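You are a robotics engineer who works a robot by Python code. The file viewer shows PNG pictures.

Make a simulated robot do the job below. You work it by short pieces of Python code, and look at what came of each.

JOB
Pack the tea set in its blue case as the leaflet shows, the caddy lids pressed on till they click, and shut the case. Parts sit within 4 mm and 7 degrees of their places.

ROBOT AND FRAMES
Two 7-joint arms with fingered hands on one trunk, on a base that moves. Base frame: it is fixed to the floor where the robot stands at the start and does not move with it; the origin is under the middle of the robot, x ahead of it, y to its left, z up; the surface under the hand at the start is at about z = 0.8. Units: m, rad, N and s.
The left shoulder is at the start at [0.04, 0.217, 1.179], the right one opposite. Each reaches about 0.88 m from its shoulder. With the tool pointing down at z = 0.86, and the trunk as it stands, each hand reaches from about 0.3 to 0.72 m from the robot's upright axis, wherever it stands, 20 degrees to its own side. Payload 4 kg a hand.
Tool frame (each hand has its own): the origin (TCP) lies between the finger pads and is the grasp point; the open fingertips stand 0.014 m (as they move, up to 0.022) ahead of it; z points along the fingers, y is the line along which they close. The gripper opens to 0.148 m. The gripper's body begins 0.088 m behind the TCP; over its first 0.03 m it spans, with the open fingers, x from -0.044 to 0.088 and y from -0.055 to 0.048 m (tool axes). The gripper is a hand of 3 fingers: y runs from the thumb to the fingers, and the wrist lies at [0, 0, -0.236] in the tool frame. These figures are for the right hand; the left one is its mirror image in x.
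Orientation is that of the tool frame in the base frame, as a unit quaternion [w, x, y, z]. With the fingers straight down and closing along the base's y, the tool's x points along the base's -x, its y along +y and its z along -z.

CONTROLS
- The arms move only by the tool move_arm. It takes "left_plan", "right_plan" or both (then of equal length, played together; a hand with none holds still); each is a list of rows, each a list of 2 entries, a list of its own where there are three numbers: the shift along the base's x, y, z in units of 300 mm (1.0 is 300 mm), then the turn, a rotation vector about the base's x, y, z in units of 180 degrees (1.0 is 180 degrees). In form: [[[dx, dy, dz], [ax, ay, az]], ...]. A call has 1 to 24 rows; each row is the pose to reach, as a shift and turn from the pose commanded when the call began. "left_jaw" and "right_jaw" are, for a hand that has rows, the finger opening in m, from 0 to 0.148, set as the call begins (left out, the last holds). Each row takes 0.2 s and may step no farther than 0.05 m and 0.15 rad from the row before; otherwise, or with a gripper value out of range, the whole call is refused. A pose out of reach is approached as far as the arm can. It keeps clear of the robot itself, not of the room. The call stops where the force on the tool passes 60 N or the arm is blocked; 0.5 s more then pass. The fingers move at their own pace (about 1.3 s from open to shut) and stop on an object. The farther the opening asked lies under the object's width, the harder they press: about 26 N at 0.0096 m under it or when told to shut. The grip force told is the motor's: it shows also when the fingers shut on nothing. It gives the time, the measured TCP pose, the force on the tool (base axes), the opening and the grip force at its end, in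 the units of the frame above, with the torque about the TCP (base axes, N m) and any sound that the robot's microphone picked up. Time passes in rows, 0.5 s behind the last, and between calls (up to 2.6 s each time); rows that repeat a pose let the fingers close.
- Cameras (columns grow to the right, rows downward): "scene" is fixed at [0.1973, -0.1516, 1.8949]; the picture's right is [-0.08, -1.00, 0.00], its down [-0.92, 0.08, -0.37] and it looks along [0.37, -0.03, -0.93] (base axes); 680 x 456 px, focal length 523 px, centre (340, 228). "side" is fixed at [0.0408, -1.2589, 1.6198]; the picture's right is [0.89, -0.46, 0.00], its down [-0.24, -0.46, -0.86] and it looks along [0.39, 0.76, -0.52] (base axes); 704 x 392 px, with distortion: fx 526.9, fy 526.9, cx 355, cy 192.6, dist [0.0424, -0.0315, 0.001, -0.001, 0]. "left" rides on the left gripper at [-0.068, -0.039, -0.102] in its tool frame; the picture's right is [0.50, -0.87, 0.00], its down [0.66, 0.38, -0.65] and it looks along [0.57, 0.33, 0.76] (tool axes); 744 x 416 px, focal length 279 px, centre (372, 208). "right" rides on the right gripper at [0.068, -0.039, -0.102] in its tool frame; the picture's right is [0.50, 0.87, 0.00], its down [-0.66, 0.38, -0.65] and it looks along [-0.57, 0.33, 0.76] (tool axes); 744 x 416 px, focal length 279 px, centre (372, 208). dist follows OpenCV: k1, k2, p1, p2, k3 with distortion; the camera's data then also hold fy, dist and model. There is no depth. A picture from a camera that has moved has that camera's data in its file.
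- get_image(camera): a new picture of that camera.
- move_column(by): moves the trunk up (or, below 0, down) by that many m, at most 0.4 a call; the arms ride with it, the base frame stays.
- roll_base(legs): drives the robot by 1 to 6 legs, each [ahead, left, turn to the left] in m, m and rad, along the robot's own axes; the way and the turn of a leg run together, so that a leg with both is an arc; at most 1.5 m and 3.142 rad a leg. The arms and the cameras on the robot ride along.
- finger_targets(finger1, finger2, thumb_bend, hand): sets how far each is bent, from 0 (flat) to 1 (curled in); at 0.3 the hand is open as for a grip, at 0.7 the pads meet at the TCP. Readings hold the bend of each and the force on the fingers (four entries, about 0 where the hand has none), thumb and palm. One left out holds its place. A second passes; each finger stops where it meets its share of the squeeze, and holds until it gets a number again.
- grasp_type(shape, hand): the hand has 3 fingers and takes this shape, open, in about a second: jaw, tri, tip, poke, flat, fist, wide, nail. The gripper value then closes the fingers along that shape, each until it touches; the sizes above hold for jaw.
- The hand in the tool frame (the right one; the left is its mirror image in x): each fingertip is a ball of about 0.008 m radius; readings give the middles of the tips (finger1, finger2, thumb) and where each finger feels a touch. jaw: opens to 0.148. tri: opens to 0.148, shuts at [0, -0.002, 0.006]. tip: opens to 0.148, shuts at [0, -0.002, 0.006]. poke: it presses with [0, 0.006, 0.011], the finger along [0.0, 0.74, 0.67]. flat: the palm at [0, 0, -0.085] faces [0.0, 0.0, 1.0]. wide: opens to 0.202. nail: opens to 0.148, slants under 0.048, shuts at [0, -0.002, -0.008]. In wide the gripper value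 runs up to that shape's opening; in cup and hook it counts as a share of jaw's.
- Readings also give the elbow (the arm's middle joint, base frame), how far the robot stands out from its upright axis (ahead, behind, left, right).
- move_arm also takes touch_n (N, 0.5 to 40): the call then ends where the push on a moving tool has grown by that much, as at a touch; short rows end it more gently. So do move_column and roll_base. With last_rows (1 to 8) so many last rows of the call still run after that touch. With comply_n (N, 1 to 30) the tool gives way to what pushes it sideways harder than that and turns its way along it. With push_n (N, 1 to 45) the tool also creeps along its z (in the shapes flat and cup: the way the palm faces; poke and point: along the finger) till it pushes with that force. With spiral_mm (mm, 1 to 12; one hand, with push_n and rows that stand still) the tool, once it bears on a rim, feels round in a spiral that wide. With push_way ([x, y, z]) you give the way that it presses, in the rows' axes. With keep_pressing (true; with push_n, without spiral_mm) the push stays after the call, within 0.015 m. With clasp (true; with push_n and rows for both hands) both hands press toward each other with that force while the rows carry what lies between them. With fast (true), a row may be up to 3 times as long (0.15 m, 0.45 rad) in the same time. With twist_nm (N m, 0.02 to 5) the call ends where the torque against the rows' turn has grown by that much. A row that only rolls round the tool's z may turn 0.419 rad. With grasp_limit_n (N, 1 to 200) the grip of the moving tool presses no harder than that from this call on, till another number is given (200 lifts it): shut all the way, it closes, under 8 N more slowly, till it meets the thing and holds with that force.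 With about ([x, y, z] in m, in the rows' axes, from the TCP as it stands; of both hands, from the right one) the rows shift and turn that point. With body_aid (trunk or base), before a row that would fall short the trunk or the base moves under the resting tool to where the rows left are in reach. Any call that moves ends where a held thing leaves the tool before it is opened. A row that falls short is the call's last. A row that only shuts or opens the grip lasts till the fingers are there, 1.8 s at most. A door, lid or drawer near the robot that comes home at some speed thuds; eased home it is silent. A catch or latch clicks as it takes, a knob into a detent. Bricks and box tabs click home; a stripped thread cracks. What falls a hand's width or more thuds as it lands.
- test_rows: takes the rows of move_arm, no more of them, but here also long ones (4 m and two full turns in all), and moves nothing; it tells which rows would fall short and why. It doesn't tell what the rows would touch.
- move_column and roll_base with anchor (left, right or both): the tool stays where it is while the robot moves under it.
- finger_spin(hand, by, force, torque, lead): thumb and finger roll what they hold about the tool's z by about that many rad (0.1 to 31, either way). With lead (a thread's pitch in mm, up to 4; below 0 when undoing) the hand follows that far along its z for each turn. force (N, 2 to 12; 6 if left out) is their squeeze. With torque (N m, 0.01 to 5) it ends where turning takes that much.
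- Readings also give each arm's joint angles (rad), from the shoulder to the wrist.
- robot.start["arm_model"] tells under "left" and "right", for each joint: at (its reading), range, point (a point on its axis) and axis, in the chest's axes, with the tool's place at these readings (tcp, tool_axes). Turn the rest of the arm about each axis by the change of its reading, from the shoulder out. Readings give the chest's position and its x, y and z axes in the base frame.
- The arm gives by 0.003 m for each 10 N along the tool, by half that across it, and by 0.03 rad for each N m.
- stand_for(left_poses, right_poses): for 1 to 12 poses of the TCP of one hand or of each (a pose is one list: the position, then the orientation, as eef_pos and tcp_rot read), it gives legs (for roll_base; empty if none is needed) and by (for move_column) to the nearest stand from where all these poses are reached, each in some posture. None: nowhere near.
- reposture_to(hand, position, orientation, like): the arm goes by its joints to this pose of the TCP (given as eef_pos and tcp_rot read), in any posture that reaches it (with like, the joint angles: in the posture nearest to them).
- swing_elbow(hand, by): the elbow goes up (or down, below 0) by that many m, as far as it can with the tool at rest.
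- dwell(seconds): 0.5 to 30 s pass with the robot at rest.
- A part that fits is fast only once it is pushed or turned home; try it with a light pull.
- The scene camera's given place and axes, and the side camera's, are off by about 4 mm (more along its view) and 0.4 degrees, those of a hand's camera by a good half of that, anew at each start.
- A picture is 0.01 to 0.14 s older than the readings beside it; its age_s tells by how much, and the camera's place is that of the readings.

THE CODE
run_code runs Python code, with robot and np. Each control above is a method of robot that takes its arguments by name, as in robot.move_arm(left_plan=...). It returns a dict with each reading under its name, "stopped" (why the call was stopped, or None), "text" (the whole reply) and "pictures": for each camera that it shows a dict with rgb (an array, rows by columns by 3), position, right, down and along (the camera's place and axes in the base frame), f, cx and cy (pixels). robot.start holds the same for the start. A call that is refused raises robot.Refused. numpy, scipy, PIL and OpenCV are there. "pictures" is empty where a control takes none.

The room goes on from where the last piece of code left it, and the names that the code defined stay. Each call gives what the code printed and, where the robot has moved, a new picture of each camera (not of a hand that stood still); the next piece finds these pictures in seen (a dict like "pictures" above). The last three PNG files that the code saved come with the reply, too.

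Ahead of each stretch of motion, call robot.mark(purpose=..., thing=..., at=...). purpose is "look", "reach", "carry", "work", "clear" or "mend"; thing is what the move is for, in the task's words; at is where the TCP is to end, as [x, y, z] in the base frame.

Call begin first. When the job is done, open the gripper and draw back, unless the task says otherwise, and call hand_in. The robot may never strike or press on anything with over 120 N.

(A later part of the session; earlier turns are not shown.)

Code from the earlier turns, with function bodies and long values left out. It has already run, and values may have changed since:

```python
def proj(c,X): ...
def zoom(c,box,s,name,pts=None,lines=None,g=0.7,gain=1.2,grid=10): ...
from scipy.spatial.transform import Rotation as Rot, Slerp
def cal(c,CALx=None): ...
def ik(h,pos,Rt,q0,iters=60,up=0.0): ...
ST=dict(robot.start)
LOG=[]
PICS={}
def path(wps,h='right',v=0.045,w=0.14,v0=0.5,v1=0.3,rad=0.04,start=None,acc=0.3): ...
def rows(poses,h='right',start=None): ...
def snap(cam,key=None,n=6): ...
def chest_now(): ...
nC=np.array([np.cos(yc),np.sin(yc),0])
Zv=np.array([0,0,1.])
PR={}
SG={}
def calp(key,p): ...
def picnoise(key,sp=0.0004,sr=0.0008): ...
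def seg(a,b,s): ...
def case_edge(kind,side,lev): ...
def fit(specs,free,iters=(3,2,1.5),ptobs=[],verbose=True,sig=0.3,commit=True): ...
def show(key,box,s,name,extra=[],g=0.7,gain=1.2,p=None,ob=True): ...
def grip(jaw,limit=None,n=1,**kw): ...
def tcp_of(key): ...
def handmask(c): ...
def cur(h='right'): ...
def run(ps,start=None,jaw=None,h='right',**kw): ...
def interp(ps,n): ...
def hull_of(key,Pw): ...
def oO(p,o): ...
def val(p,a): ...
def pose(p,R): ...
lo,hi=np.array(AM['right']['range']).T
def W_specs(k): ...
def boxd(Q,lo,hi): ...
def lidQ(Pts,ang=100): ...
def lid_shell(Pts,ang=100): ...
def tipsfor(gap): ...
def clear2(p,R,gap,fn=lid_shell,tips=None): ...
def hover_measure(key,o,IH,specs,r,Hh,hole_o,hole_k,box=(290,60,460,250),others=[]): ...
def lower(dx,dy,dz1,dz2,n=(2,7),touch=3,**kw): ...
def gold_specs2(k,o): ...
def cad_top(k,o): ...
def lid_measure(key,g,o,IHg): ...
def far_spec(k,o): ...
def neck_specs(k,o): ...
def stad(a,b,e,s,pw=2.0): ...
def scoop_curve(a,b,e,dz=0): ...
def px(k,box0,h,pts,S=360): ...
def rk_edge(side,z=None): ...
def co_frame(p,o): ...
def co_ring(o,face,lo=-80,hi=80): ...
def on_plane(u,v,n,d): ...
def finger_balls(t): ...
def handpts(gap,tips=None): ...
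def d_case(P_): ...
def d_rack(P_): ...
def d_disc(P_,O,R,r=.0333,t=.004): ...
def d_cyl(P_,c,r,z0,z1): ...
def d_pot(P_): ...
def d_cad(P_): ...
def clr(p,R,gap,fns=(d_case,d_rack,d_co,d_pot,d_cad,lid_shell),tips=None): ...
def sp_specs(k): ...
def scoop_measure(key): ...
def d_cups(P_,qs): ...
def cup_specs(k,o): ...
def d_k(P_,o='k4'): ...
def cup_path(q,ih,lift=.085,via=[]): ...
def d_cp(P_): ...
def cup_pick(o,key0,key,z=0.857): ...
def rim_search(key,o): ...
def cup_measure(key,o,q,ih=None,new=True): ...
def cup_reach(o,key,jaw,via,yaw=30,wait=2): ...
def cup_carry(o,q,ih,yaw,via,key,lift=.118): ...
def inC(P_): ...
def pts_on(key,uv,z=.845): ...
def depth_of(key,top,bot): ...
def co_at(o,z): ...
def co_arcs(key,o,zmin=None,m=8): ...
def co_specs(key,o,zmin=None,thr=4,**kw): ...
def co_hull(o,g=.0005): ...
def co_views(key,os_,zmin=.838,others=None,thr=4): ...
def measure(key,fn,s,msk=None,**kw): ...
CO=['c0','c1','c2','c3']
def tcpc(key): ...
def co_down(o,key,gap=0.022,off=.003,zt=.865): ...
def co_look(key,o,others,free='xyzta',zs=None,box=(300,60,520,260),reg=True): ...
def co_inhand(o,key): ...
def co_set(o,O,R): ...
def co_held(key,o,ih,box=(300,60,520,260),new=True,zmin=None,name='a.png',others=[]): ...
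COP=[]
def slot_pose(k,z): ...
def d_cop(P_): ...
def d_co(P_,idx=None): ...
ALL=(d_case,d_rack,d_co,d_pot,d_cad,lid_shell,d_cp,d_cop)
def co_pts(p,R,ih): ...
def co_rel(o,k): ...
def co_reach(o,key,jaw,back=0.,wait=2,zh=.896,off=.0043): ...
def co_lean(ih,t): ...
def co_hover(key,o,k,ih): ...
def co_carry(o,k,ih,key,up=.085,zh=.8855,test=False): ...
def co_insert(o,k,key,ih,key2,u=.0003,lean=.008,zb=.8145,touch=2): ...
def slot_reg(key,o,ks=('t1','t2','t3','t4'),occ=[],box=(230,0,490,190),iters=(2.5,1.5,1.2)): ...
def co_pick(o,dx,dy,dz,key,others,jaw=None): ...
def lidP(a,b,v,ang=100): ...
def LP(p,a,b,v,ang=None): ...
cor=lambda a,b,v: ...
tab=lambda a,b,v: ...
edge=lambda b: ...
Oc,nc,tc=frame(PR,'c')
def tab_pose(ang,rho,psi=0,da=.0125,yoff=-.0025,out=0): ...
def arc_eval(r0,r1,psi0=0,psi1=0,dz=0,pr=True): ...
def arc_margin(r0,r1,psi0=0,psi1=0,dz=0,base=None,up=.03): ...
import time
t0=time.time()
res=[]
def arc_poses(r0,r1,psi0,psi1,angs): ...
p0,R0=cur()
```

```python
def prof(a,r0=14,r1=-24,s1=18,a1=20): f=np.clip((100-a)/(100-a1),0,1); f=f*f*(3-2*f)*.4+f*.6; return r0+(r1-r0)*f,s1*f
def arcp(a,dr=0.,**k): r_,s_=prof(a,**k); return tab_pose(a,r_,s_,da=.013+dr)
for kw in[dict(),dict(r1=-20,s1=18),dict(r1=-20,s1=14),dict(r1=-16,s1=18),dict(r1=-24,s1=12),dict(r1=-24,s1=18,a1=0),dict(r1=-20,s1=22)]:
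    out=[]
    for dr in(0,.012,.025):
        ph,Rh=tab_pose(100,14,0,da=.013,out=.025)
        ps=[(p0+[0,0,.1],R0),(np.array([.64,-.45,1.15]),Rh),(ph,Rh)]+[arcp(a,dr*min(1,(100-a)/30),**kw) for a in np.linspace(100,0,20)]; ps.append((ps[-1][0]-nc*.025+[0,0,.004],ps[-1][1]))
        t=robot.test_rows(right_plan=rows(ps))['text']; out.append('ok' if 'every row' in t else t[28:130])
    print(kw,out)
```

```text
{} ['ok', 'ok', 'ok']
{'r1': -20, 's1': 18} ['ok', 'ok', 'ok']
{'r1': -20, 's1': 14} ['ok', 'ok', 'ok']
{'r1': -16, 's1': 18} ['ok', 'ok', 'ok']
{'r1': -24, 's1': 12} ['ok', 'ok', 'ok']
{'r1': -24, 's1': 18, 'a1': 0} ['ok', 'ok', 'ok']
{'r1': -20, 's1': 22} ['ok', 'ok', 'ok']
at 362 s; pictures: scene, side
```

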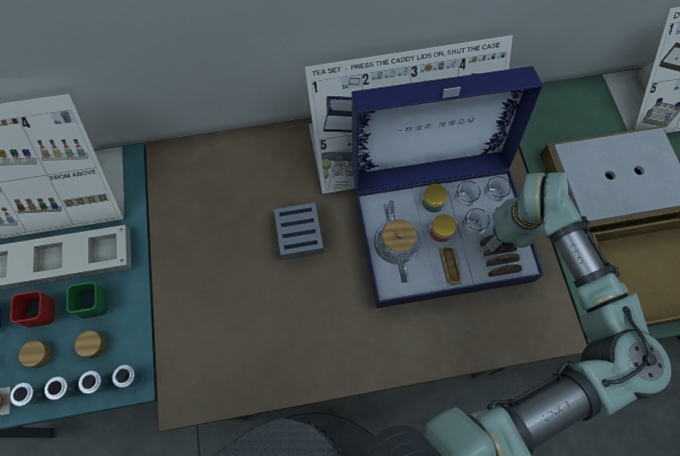

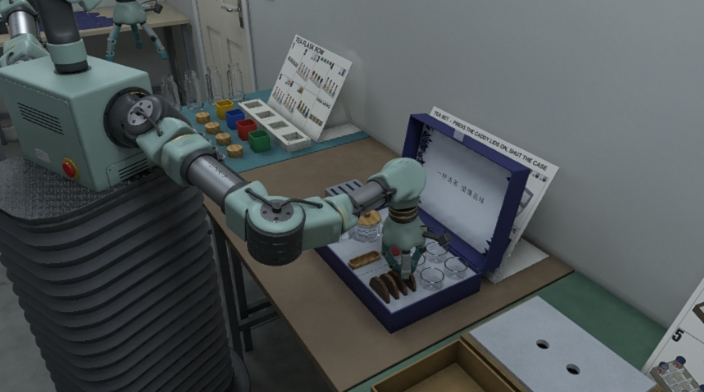

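```python
COP.append(('c0','t1'))
ph,Rh=tab_pose(100,14,0,da=.013,out=.026,yoff=-.004); p0,R0=cur(); p1=p0+nC*.001+[0,0,.0004]
wps=[(p1+[0,0,0.09],R0,0.04),([.655,-.44,1.17],Rh,.07),(ph+[-.004,0,.022],Rh,.012),(ph,Rh)]
ps=[(p0+(p1-p0)*(i+1)/2,R0) for i in range(2)]+path(wps,v0=0.2,v1=0.15,start=(p1,R0))
print(len(ps),[min(clr(p,R_,.02,ALL).values()) for p,R_ in ps],[clr(p,R_,.02,(lid_shell,))['lid_shell'] for p,R_ in ps]); t=robot.test_rows(right_plan=rows(ps))['text']; print(t)
if 'every row' in t and min(clr(p,R_,.02,(lid_shell,))['lid_shell'] for p,R_ in ps[:-2])>10:
    G=tab_pose(100,14,0,da=.013)[0]; robot.mark(purpose='reach',thing="the case's lid, by its tab",at=[float(x) for x in G])
    run(ps,jaw=0.020); co_set('c0',*slot_pose('t1',.8472))
    c=snap('right','R109',8); picnoise('R109',.0015,.001); PICS['R109']['mask']=handmask(c); cc=calp('R109',PR)
    TL=lambda: [np.array([tab(a,1,v)(PR) for a,v in((0,1),(1,1),(1,-1),(0,-1),(0,1))]),np.array([tab(1,0,1)(PR),tab(1,0,-1)(PR)]),edge(0)(PR,np.linspace(-.5,1.5,20)),edge(1)(PR,np.linspace(-.5,1.5,20))]
    zoom(c,(260,40,520,280),5,'a.png',grid=20,lines=[proj(cc,l) for l in TL()])
    s=snap('side','D109',6); zoom(s,(325,190,480,330),8,'b.png'); snap('scene','S109',6)
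```

```text
15 [-3.9, -3.4, 0.8, 20.5, 54.1, 92.8, 115.7, 94.9, 83.7, 78.0, 65.0, 44.2, 35.5, 21.4, 11.7] [124.7, 124.4, 130.5, 136.2, 141.1, 137.3, 115.7, 94.9, 83.7, 78.0, 65.0, 44.2, 35.5, 21.4, 11.7]
every row is in reach
right fingertips at the last pose, as now bent (base frame): [[0.738, -0.411, 1.139], [0.737, -0.399, 1.139], [0.756, -0.403, 1.138]]
t 366.6 stopped: None | pos [ 0.7439 -0.4055  1.1447] yaw 94.9 z [ 0.072  0.007 -0.997] F [0.1, 0.5, -0.4] M [0.03, 0.01, 0.0] gap 0.0196 grip 0.1 ff [0.0, 0.0, 0.0, 0.0, 0.0, 0.1]
   q [ 2.05  0.88 -1.88  0.32 -2.35  2.27 -1.  ] tips [[0.0162, 0.0095, 0.0058], [-0.0149, 0.0092, 0.0059], [-0.0001, -0.0178, 0.0062]]
   >> right joints allow a turn about the tool's z of: [4.014, -2.094]
at 367 s; pictures: scene, right, side, a.png, b.png
```

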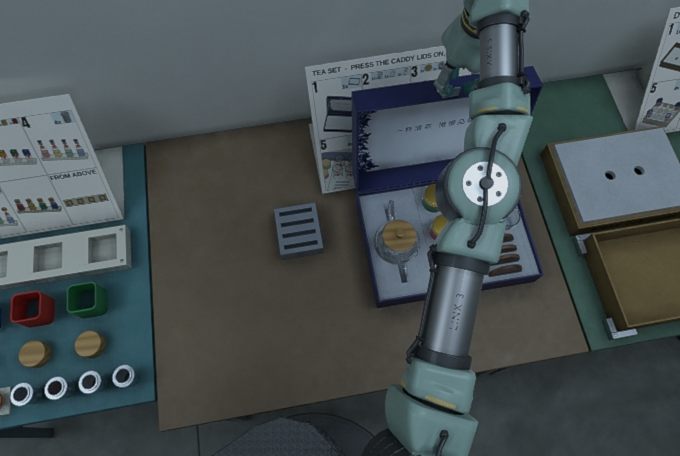

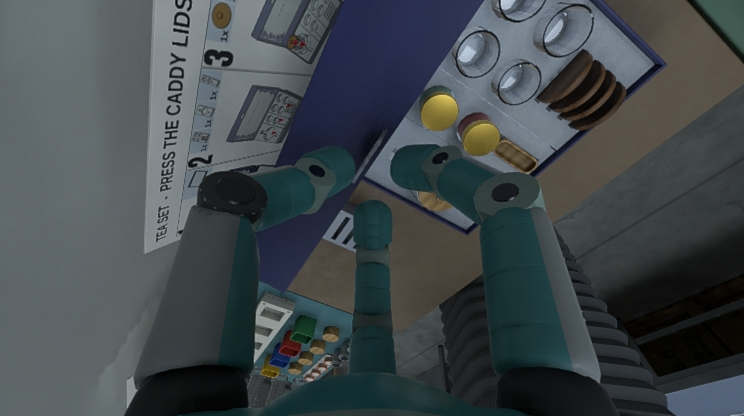

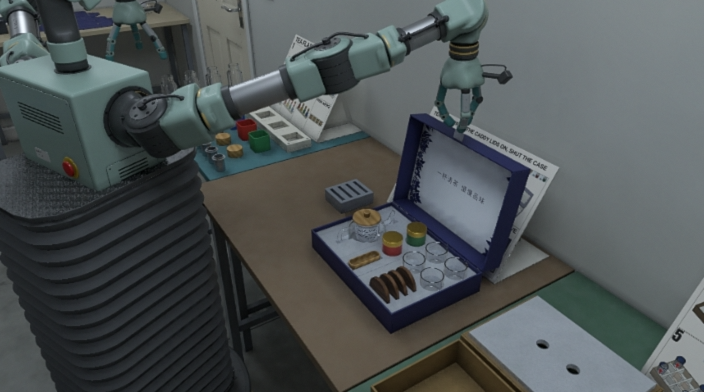

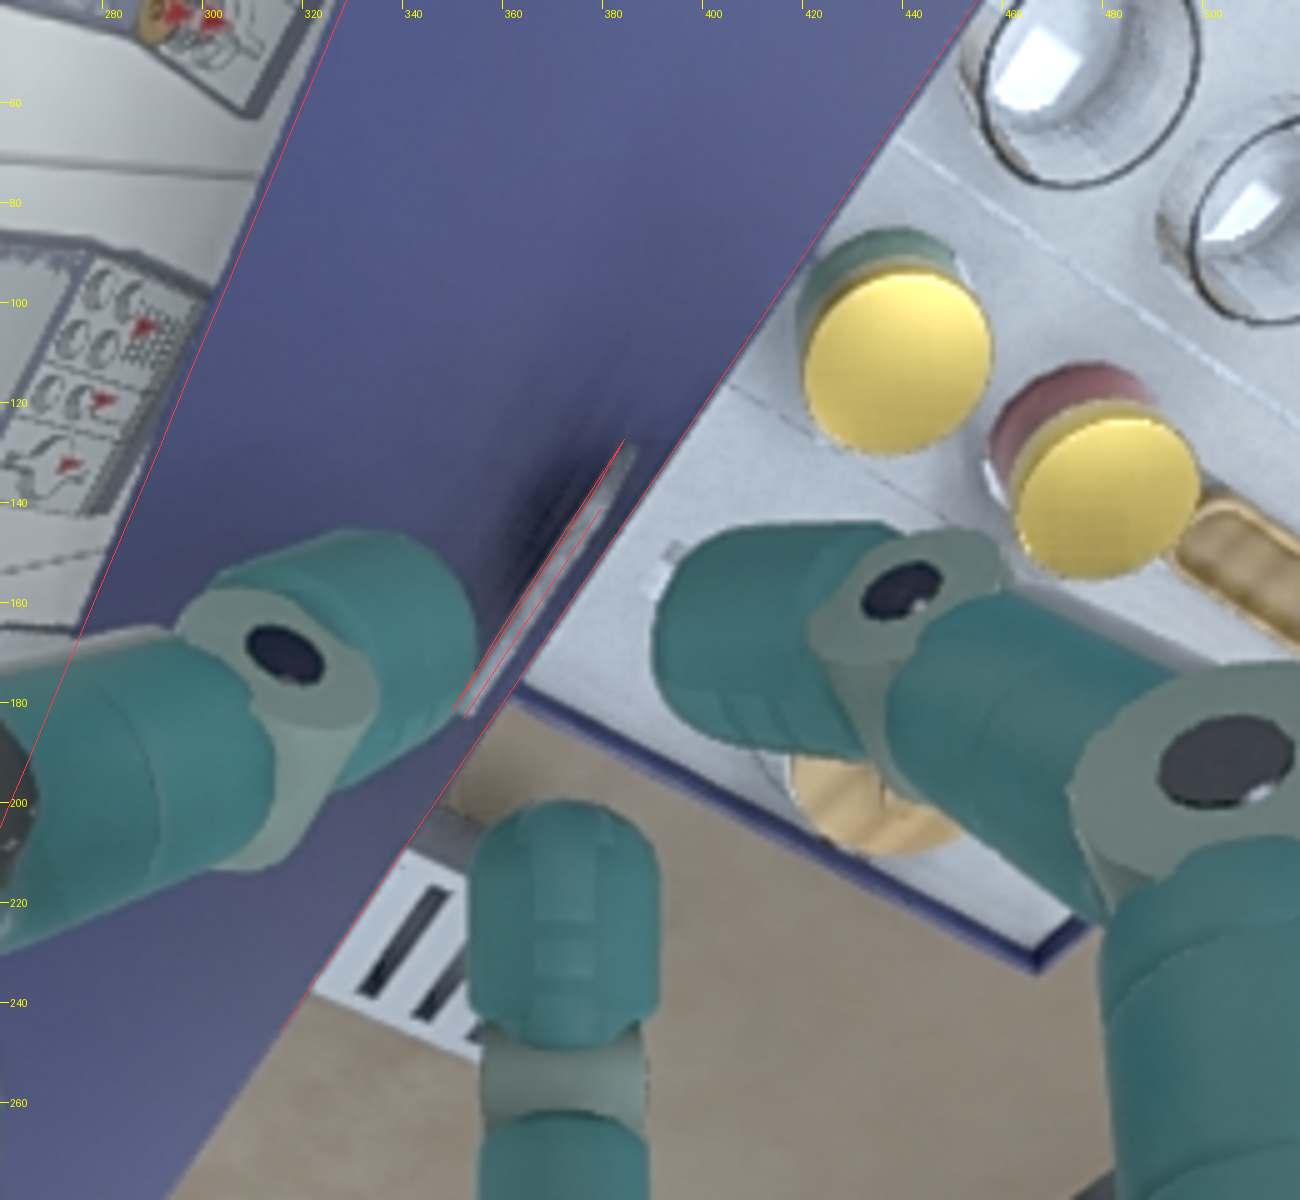

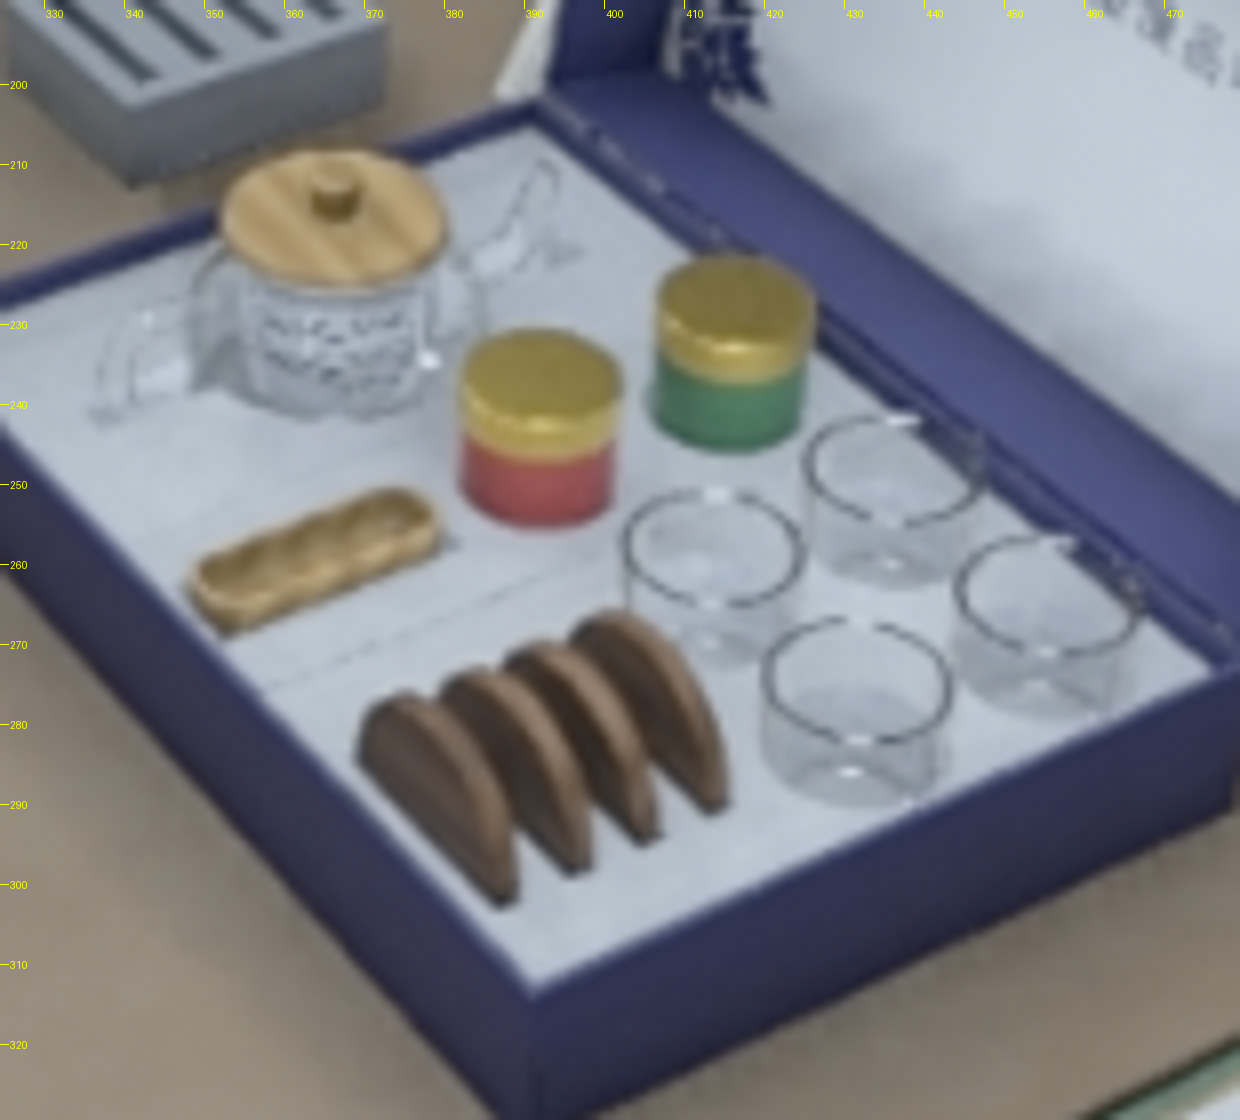

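```python
c=PICS['R109']; c.pop('mask'); c['occ']=[hull_of('R109',np.array([LP(PR,a,b,v) for a in(.24,.27) for b in(-.002,.055) for v in(-.1,.1)]))]; c['mask']=handmask(c); c['occ']=[]
sp=[('R109','coR',case_edge('o','R','top'),np.linspace(.03,.97,40),dict(thr=6,sig=.7)),('R109','coL',case_edge('o','L','top'),np.linspace(.03,.97,40),dict(thr=6,sig=.7))]
print({k:round(float(PR[k]),4) for k in PR if k[:2] in('sc','s1','s0','sp','sl') and '_' not in k})
keys=['R109','D109']
for o,k in COP:
    co_set(o,*slot_pose(k,.8472)); SG[o+'z']=(.8472,.002); SG[o+'a']=(PR['Ca'],.02); SG[o+'t']=(0,.06)
for w in(2.5,1.5):
    fit(sum([co_views(k,CO,zmin=.848,thr=3) for k in keys],[]),[o+a for o in CO for a in 'xyzta'],iters=(w,),verbose=0)
for o,k in COP:
    S,Rs=slot_pose(k,.8472); print(o,k,(Rs.inv().apply(oO(PR,o)-S)*1000).round(1),'lean %.1f yaw %.1f'%(np.degrees(PR[o+'t']),np.degrees(PR[o+'a']-PR['Ca'])))
show('R109',(470,30,680,200),7,'a.png'); zoom(PICS['R109'],(485,125,555,185),16,'b.png',grid=10); zoom(PICS['S84'],(430,238,470,292),18,'c.png',grid=10)
```

```text
{'scene0': 0.0026, 'scene1': 0.0012, 'scene2': 0.0006, 'scene3': -0.0069, 'scene4': 0.004, 'scene5': 0.006, 's1u': -0.0703, 's1v': 0.0, 's1W': 0.0841, 's1L': 0.03, 'spx': 0.5028, 'spy': -0.4152, 'spz': 0.8566, 'spa': 0.0937, 'sprx': 0.0451, 'spry': 0.0276, 'spA': 0.0387, 'spB': 0.012, 'spE': 0.0103, 'spAi': 0.0382, 'spBi': 0.0112, 'spEi': 0.0096, 'spAo': 0.0413, 'spBo': 0.0135, 'spEo': 0.0113}
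c3 t4 [ 0.8 -0.7  0.4] lean 0.1 yaw -0.3
c2 t3 [-0.  -2.1  0.9] lean 0.8 yaw 0.2
c1 t2 [-1.4 -2.2  1. ] lean -1.8 yaw 0.1
c0 t1 [-1.2 -2.2  0.7] lean 0.2 yaw 0.4
at 367 s; pictures: a.png, b.png, c.png
```

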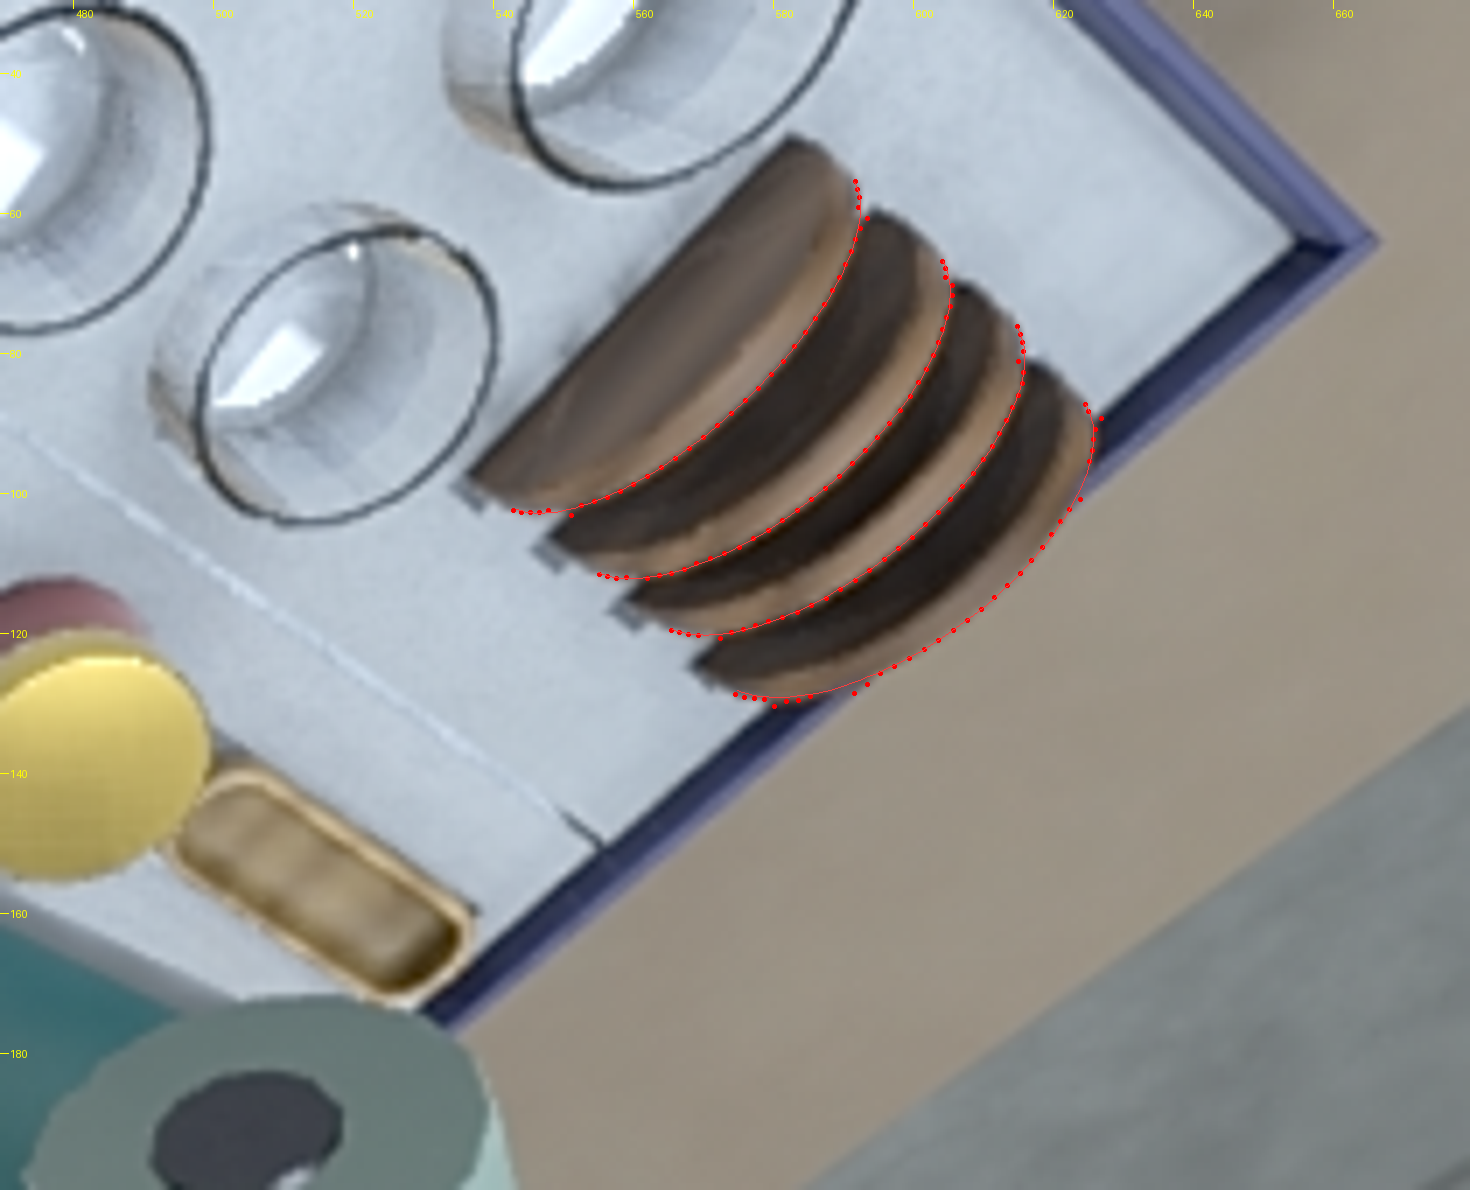

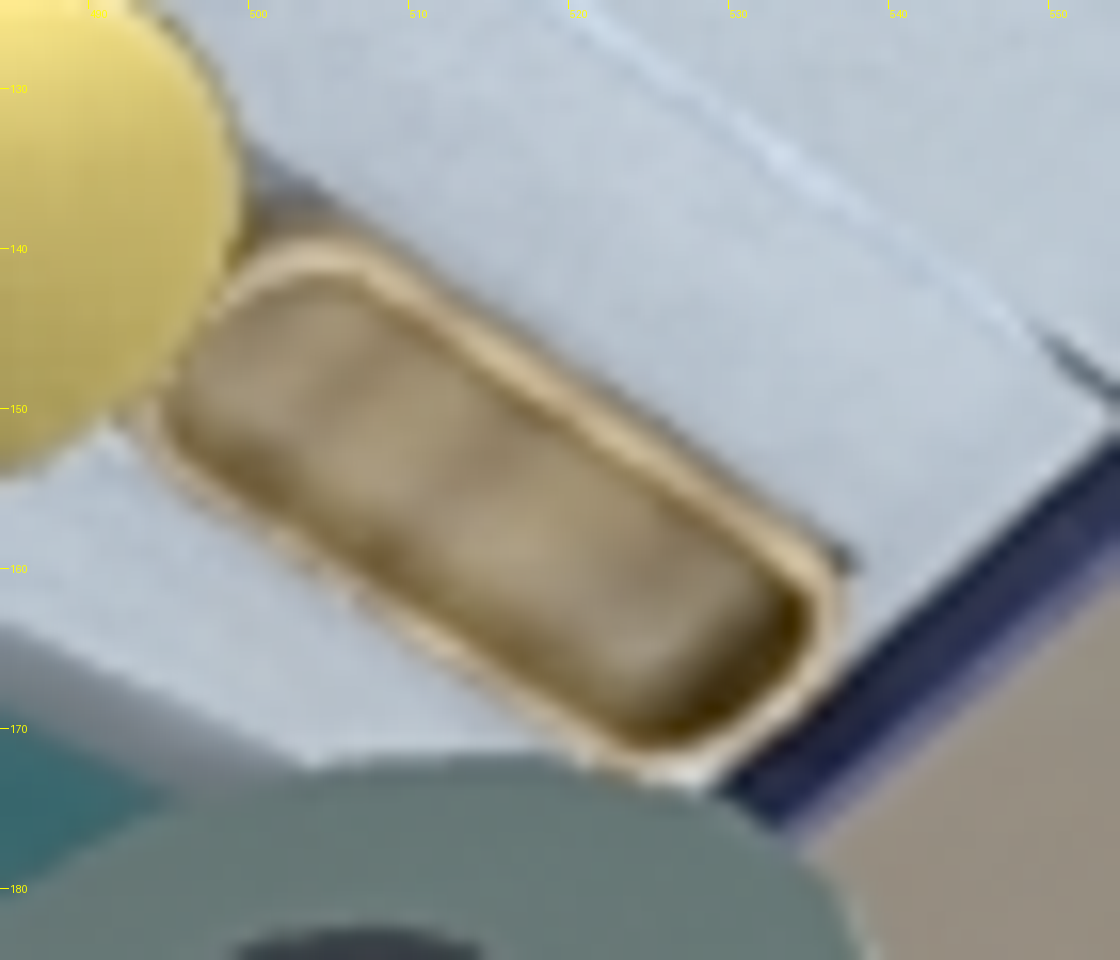

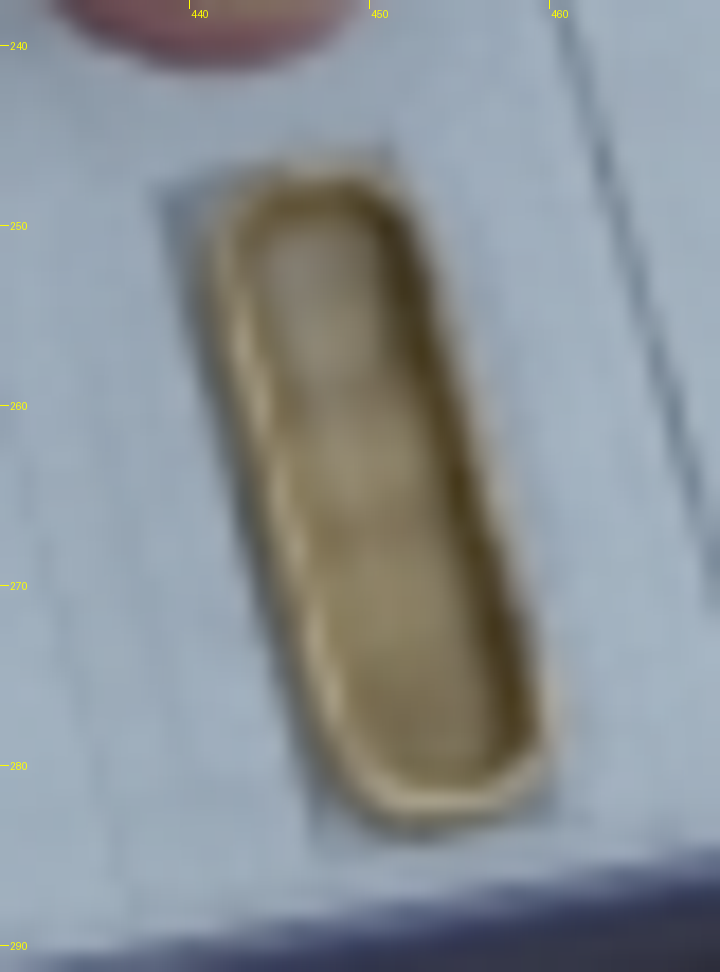

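```python
def lid_edge(b,ang=None): return lambda p,s: seg(LP(p,p['HLn'],p['HD']*b,.17,ang),LP(p,p['HLn'],p['HD']*b,-.17,ang),s)
def lid_reg(key,pts=[],ang=None):
    PICS[key]['mask']=handmask(PICS[key])
    fit([(key,'e%d'%b,lid_edge(b,ang),np.linspace(.02,.98,70),dict(thr=8)) for b in(0,1)],[key+'_%d'%i for i in range(6)],iters=(3,2,1.5),ptobs=pts,verbose=3)
    pt,Rt=tcp_of(key); return pt+calp(key,PR)['position']-cal(PICS[key])['position'],Rt
def in_lid(P_,ang=100):
    an=np.radians(ang); e1=-nc*np.cos(an)+Zv*np.sin(an); e2=nc*np.sin(an)+Zv*np.cos(an); G=LP(PR,PR['HLn'],PR['Tb']+PR['Tt']/2,0,ang); return ((np.array(P_)-G)@np.stack([e1,e2,tc],1)*1000).round(1)
pt,Rt=lid_reg('R109',[('R109',tab(1,0,1),354,182.5,1.),('R109',tab(0,0,-1),387,129.5,1.)]); print(pt,tcp_of('R109')[0],cur()[0],in_lid(pt+Rt.apply(ST['right_fingertips'])))
pG,RG=tab_pose(100,14,0,da=.013); p0,R0=cur(); d=pG-pt; dR=RG*Rt.inv(); print(d,dR.as_rotvec())
r=run(interp([(p0,R0),(p0+d,dR*R0)],[6]),touch_n=3)
c=snap('right','R110',8); picnoise('R110',.0015,.001); pt,Rt=lid_reg('R110'); print(pt,tcp_of('R110')[0],pG,'\n',in_lid(pt+Rt.apply(ST['right_fingertips'])))
zoom(c,(260,60,500,280),5,'a.png',grid=20,lines=[proj(calp('R110',PR),l) for l in TL()]); s=snap('side','D110',6); zoom(s,(425,95,495,160),14,'b.png')
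```

```text
R109_0=-0.0003(0.3), R109_1=-0.0008(0.3), R109_2=0.0040(0.4), R109_3=-0.0003(1.0), R109_4=0.0005(0.9), R109_5=-0.0005(0.9)
R109 e0 n47 -0.05/0.20; R109 e1 n13 0.07/0.09
[ 0.7431 -0.4038  1.1399] [ 0.7438 -0.4056  1.1435] [ 0.7439 -0.4055  1.1447] [[ 31.  -18.1 -14.9]
 [ 30.9 -17.9  16.2]
 [ 37.2   8.4   1.5]]
[ 0.0029 -0.0011 -0.022 ] [-0.0005  0.0015 -0.0033]
t 368.4 stopped: None | pos [ 0.7471 -0.4066  1.1212] yaw 94.9 z [ 0.07   0.006 -0.997] F [-0.3, 0.2, 0.2] M [-0.01, 0.0, -0.04] gap 0.0196 grip 0.1 ff [0.0, 0.0, 0.0, 0.1, 0.0, 0.0]
   q [ 2.01  0.94 -1.84  0.42 -2.33  2.22 -0.91] tips [[0.0162, 0.0095, 0.0058], [-0.0149, 0.0092, 0.0059], [-0.0001, -0.0178, 0.0062]]
   >> right joints allow a turn about the tool's z of: [4.014, -2.094]
R110_0=0.0002(0.9), R110_1=0.0002(1.2), R110_2=0.0000(1.5), R110_3=-0.0004(1.0), R110_4=0.0007(0.9), R110_5=-0.0012(0.8)
R110 e0 n38 0.11/0.13
[ 0.7476 -0.4065  1.1203] [ 0.7479 -0.4065  1.1203] [ 0.746  -0.4048  1.1179] 
 [[ 12.4 -10.5 -18. ]
 [ 12.4 -10.3  13.1]
 [ 18.7  16.   -1.6]]
at 368 s; pictures: scene, right, side, a.png, b.png
```

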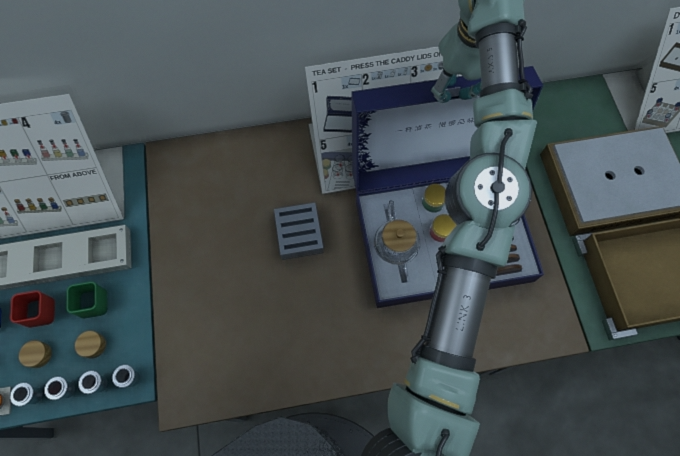

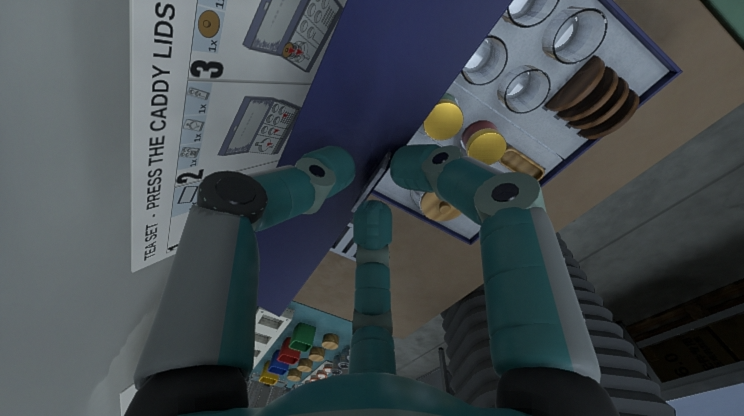

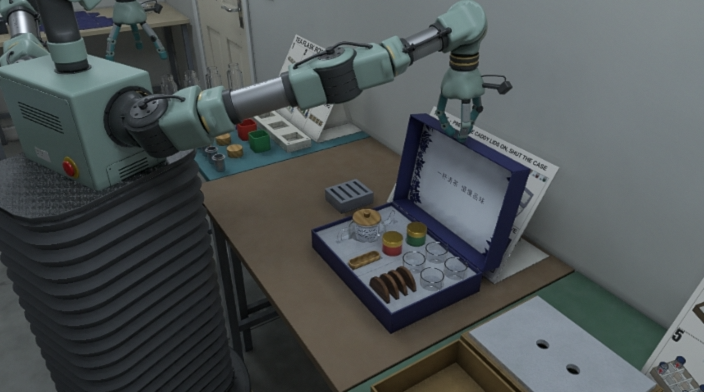

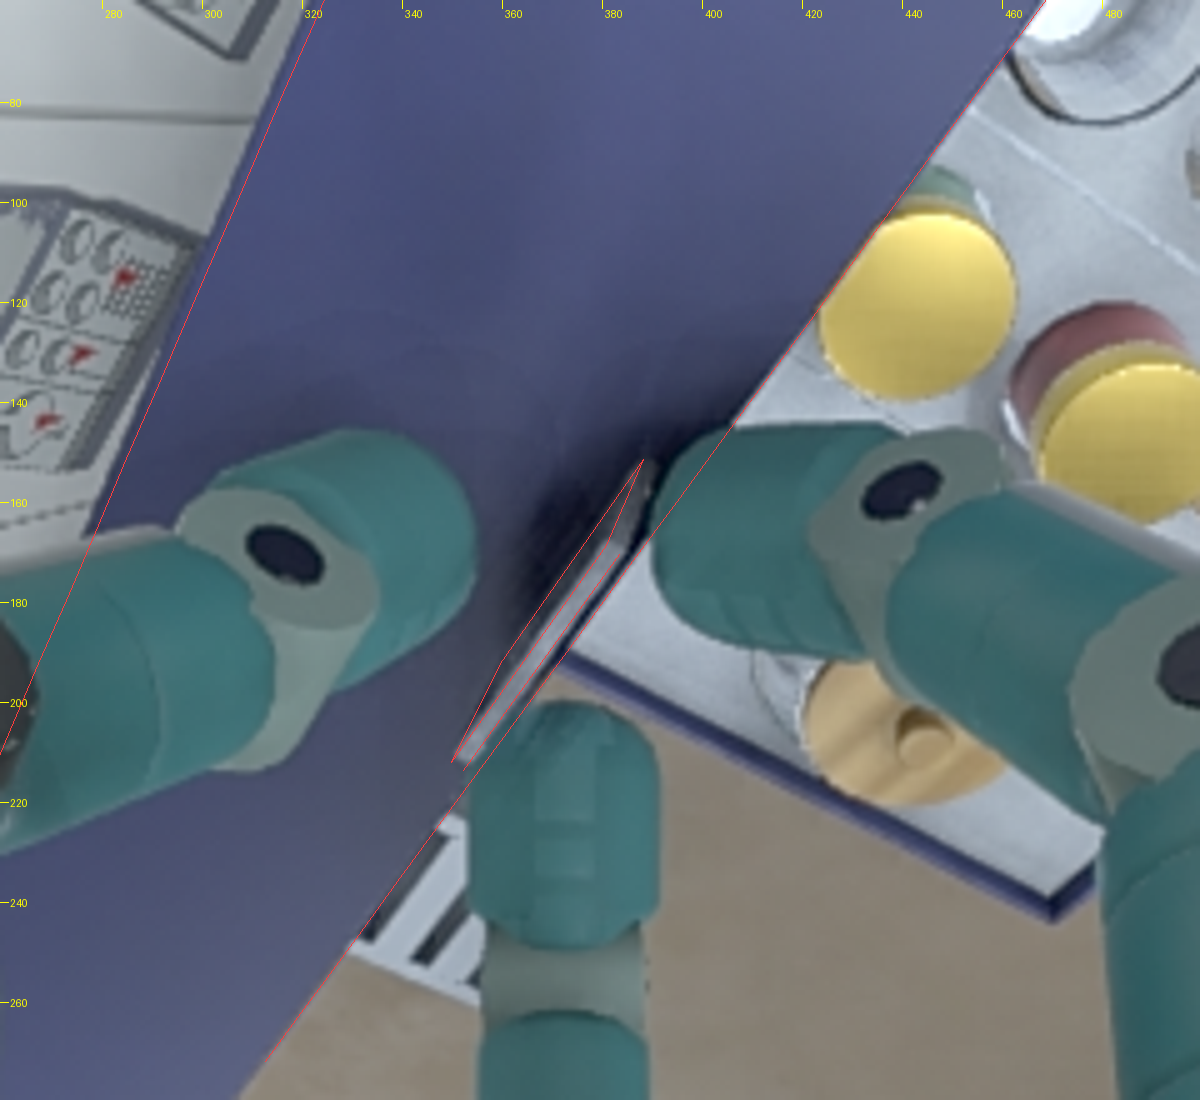

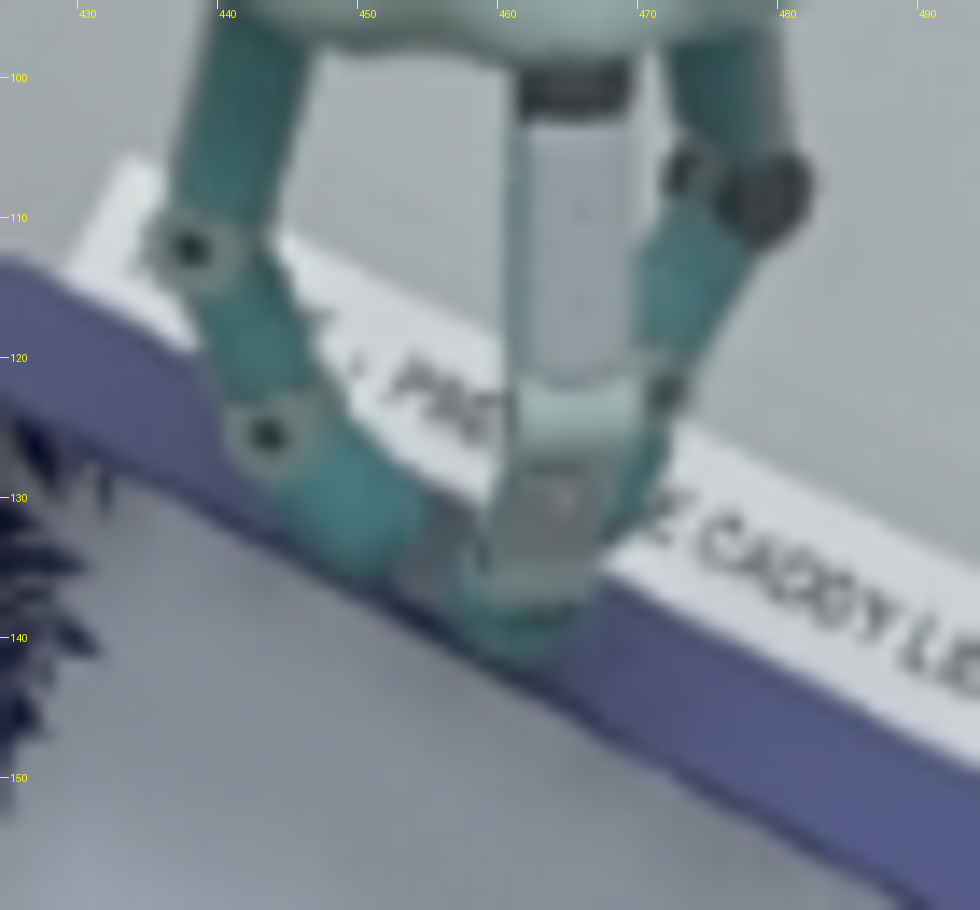

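```python
p0,R0=cur(); d=np.array([-.0013,.0014,-.0019])
r=run([(p0+d,R0)],touch_n=3)
r=grip(0.0,limit=8,n=2)
c=snap('right','R111',8); picnoise('R111',.0015,.001); pt,Rt=tcp_of('R111'); print(pt,pG,'\n',in_lid(pt+Rt.apply(ST['right_fingertips'])))
zoom(c,(280,90,470,280),6,'a.png',grid=20,lines=[proj(calp('R111',PR),l) for l in TL()]); zoom(c,(280,90,470,280),6,'c.png',grid=20); s=snap('side','D111',6); zoom(s,(425,95,495,160),14,'b.png')
```

```text
t 369.4 stopped: None | pos [ 0.7454 -0.4027  1.1196] yaw 94.9 z [ 0.072  0.007 -0.997] F [-0.8, 0.7, -0.1] M [-0.06, 0.0, 0.01] gap 0.0196 grip 0.1 ff [0.0, 0.0, 0.0, 0.1, 0.1, 0.1]
   q [ 2.02  0.96 -1.83  0.48 -2.33  2.21 -0.87] tips [[0.0162, 0.0095, 0.0058], [-0.0149, 0.0092, 0.0059], [-0.0001, -0.0178, 0.0062]]
   >> right joints allow a turn about the tool's z of: [4.014, -2.094]
t 371.8 stopped: None | pos [ 0.7443 -0.4044  1.1201] yaw 94.9 z [ 0.069  0.007 -0.998] F [0.9, 0.0, 1.8] M [0.02, 0.0, 0.0] gap 0.0001 grip 7.8 ff [0.0, 0.0, 0.0, 0.0, 9.9, 0.0]
   q [ 2.02  0.97 -1.83  0.5  -2.33  2.22 -0.86] tips [[0.0061, 0.0059, 0.0065], [-0.0065, 0.0054, 0.0059], [0.0004, -0.009, 0.0076]]
   >> left_mean force: [-0.01, -0.03, 0.09] | right_mean force: [0.31, 0.13, 0.67] | right_touch: [-, -, [0.0003, -0.0031, 0.0052]] | right joints allow a turn about the tool's z of: [4.014, -2.094]
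[ 0.7442 -0.4025  1.1184] [ 0.746  -0.4048  1.1179] 
 [[10.2 -9.6 -3.6]
 [10.9 -9.3  9. ]
 [12.7  5.1  2.1]]
at 372 s; pictures: scene, right, side, a.png, c.png, b.png
```

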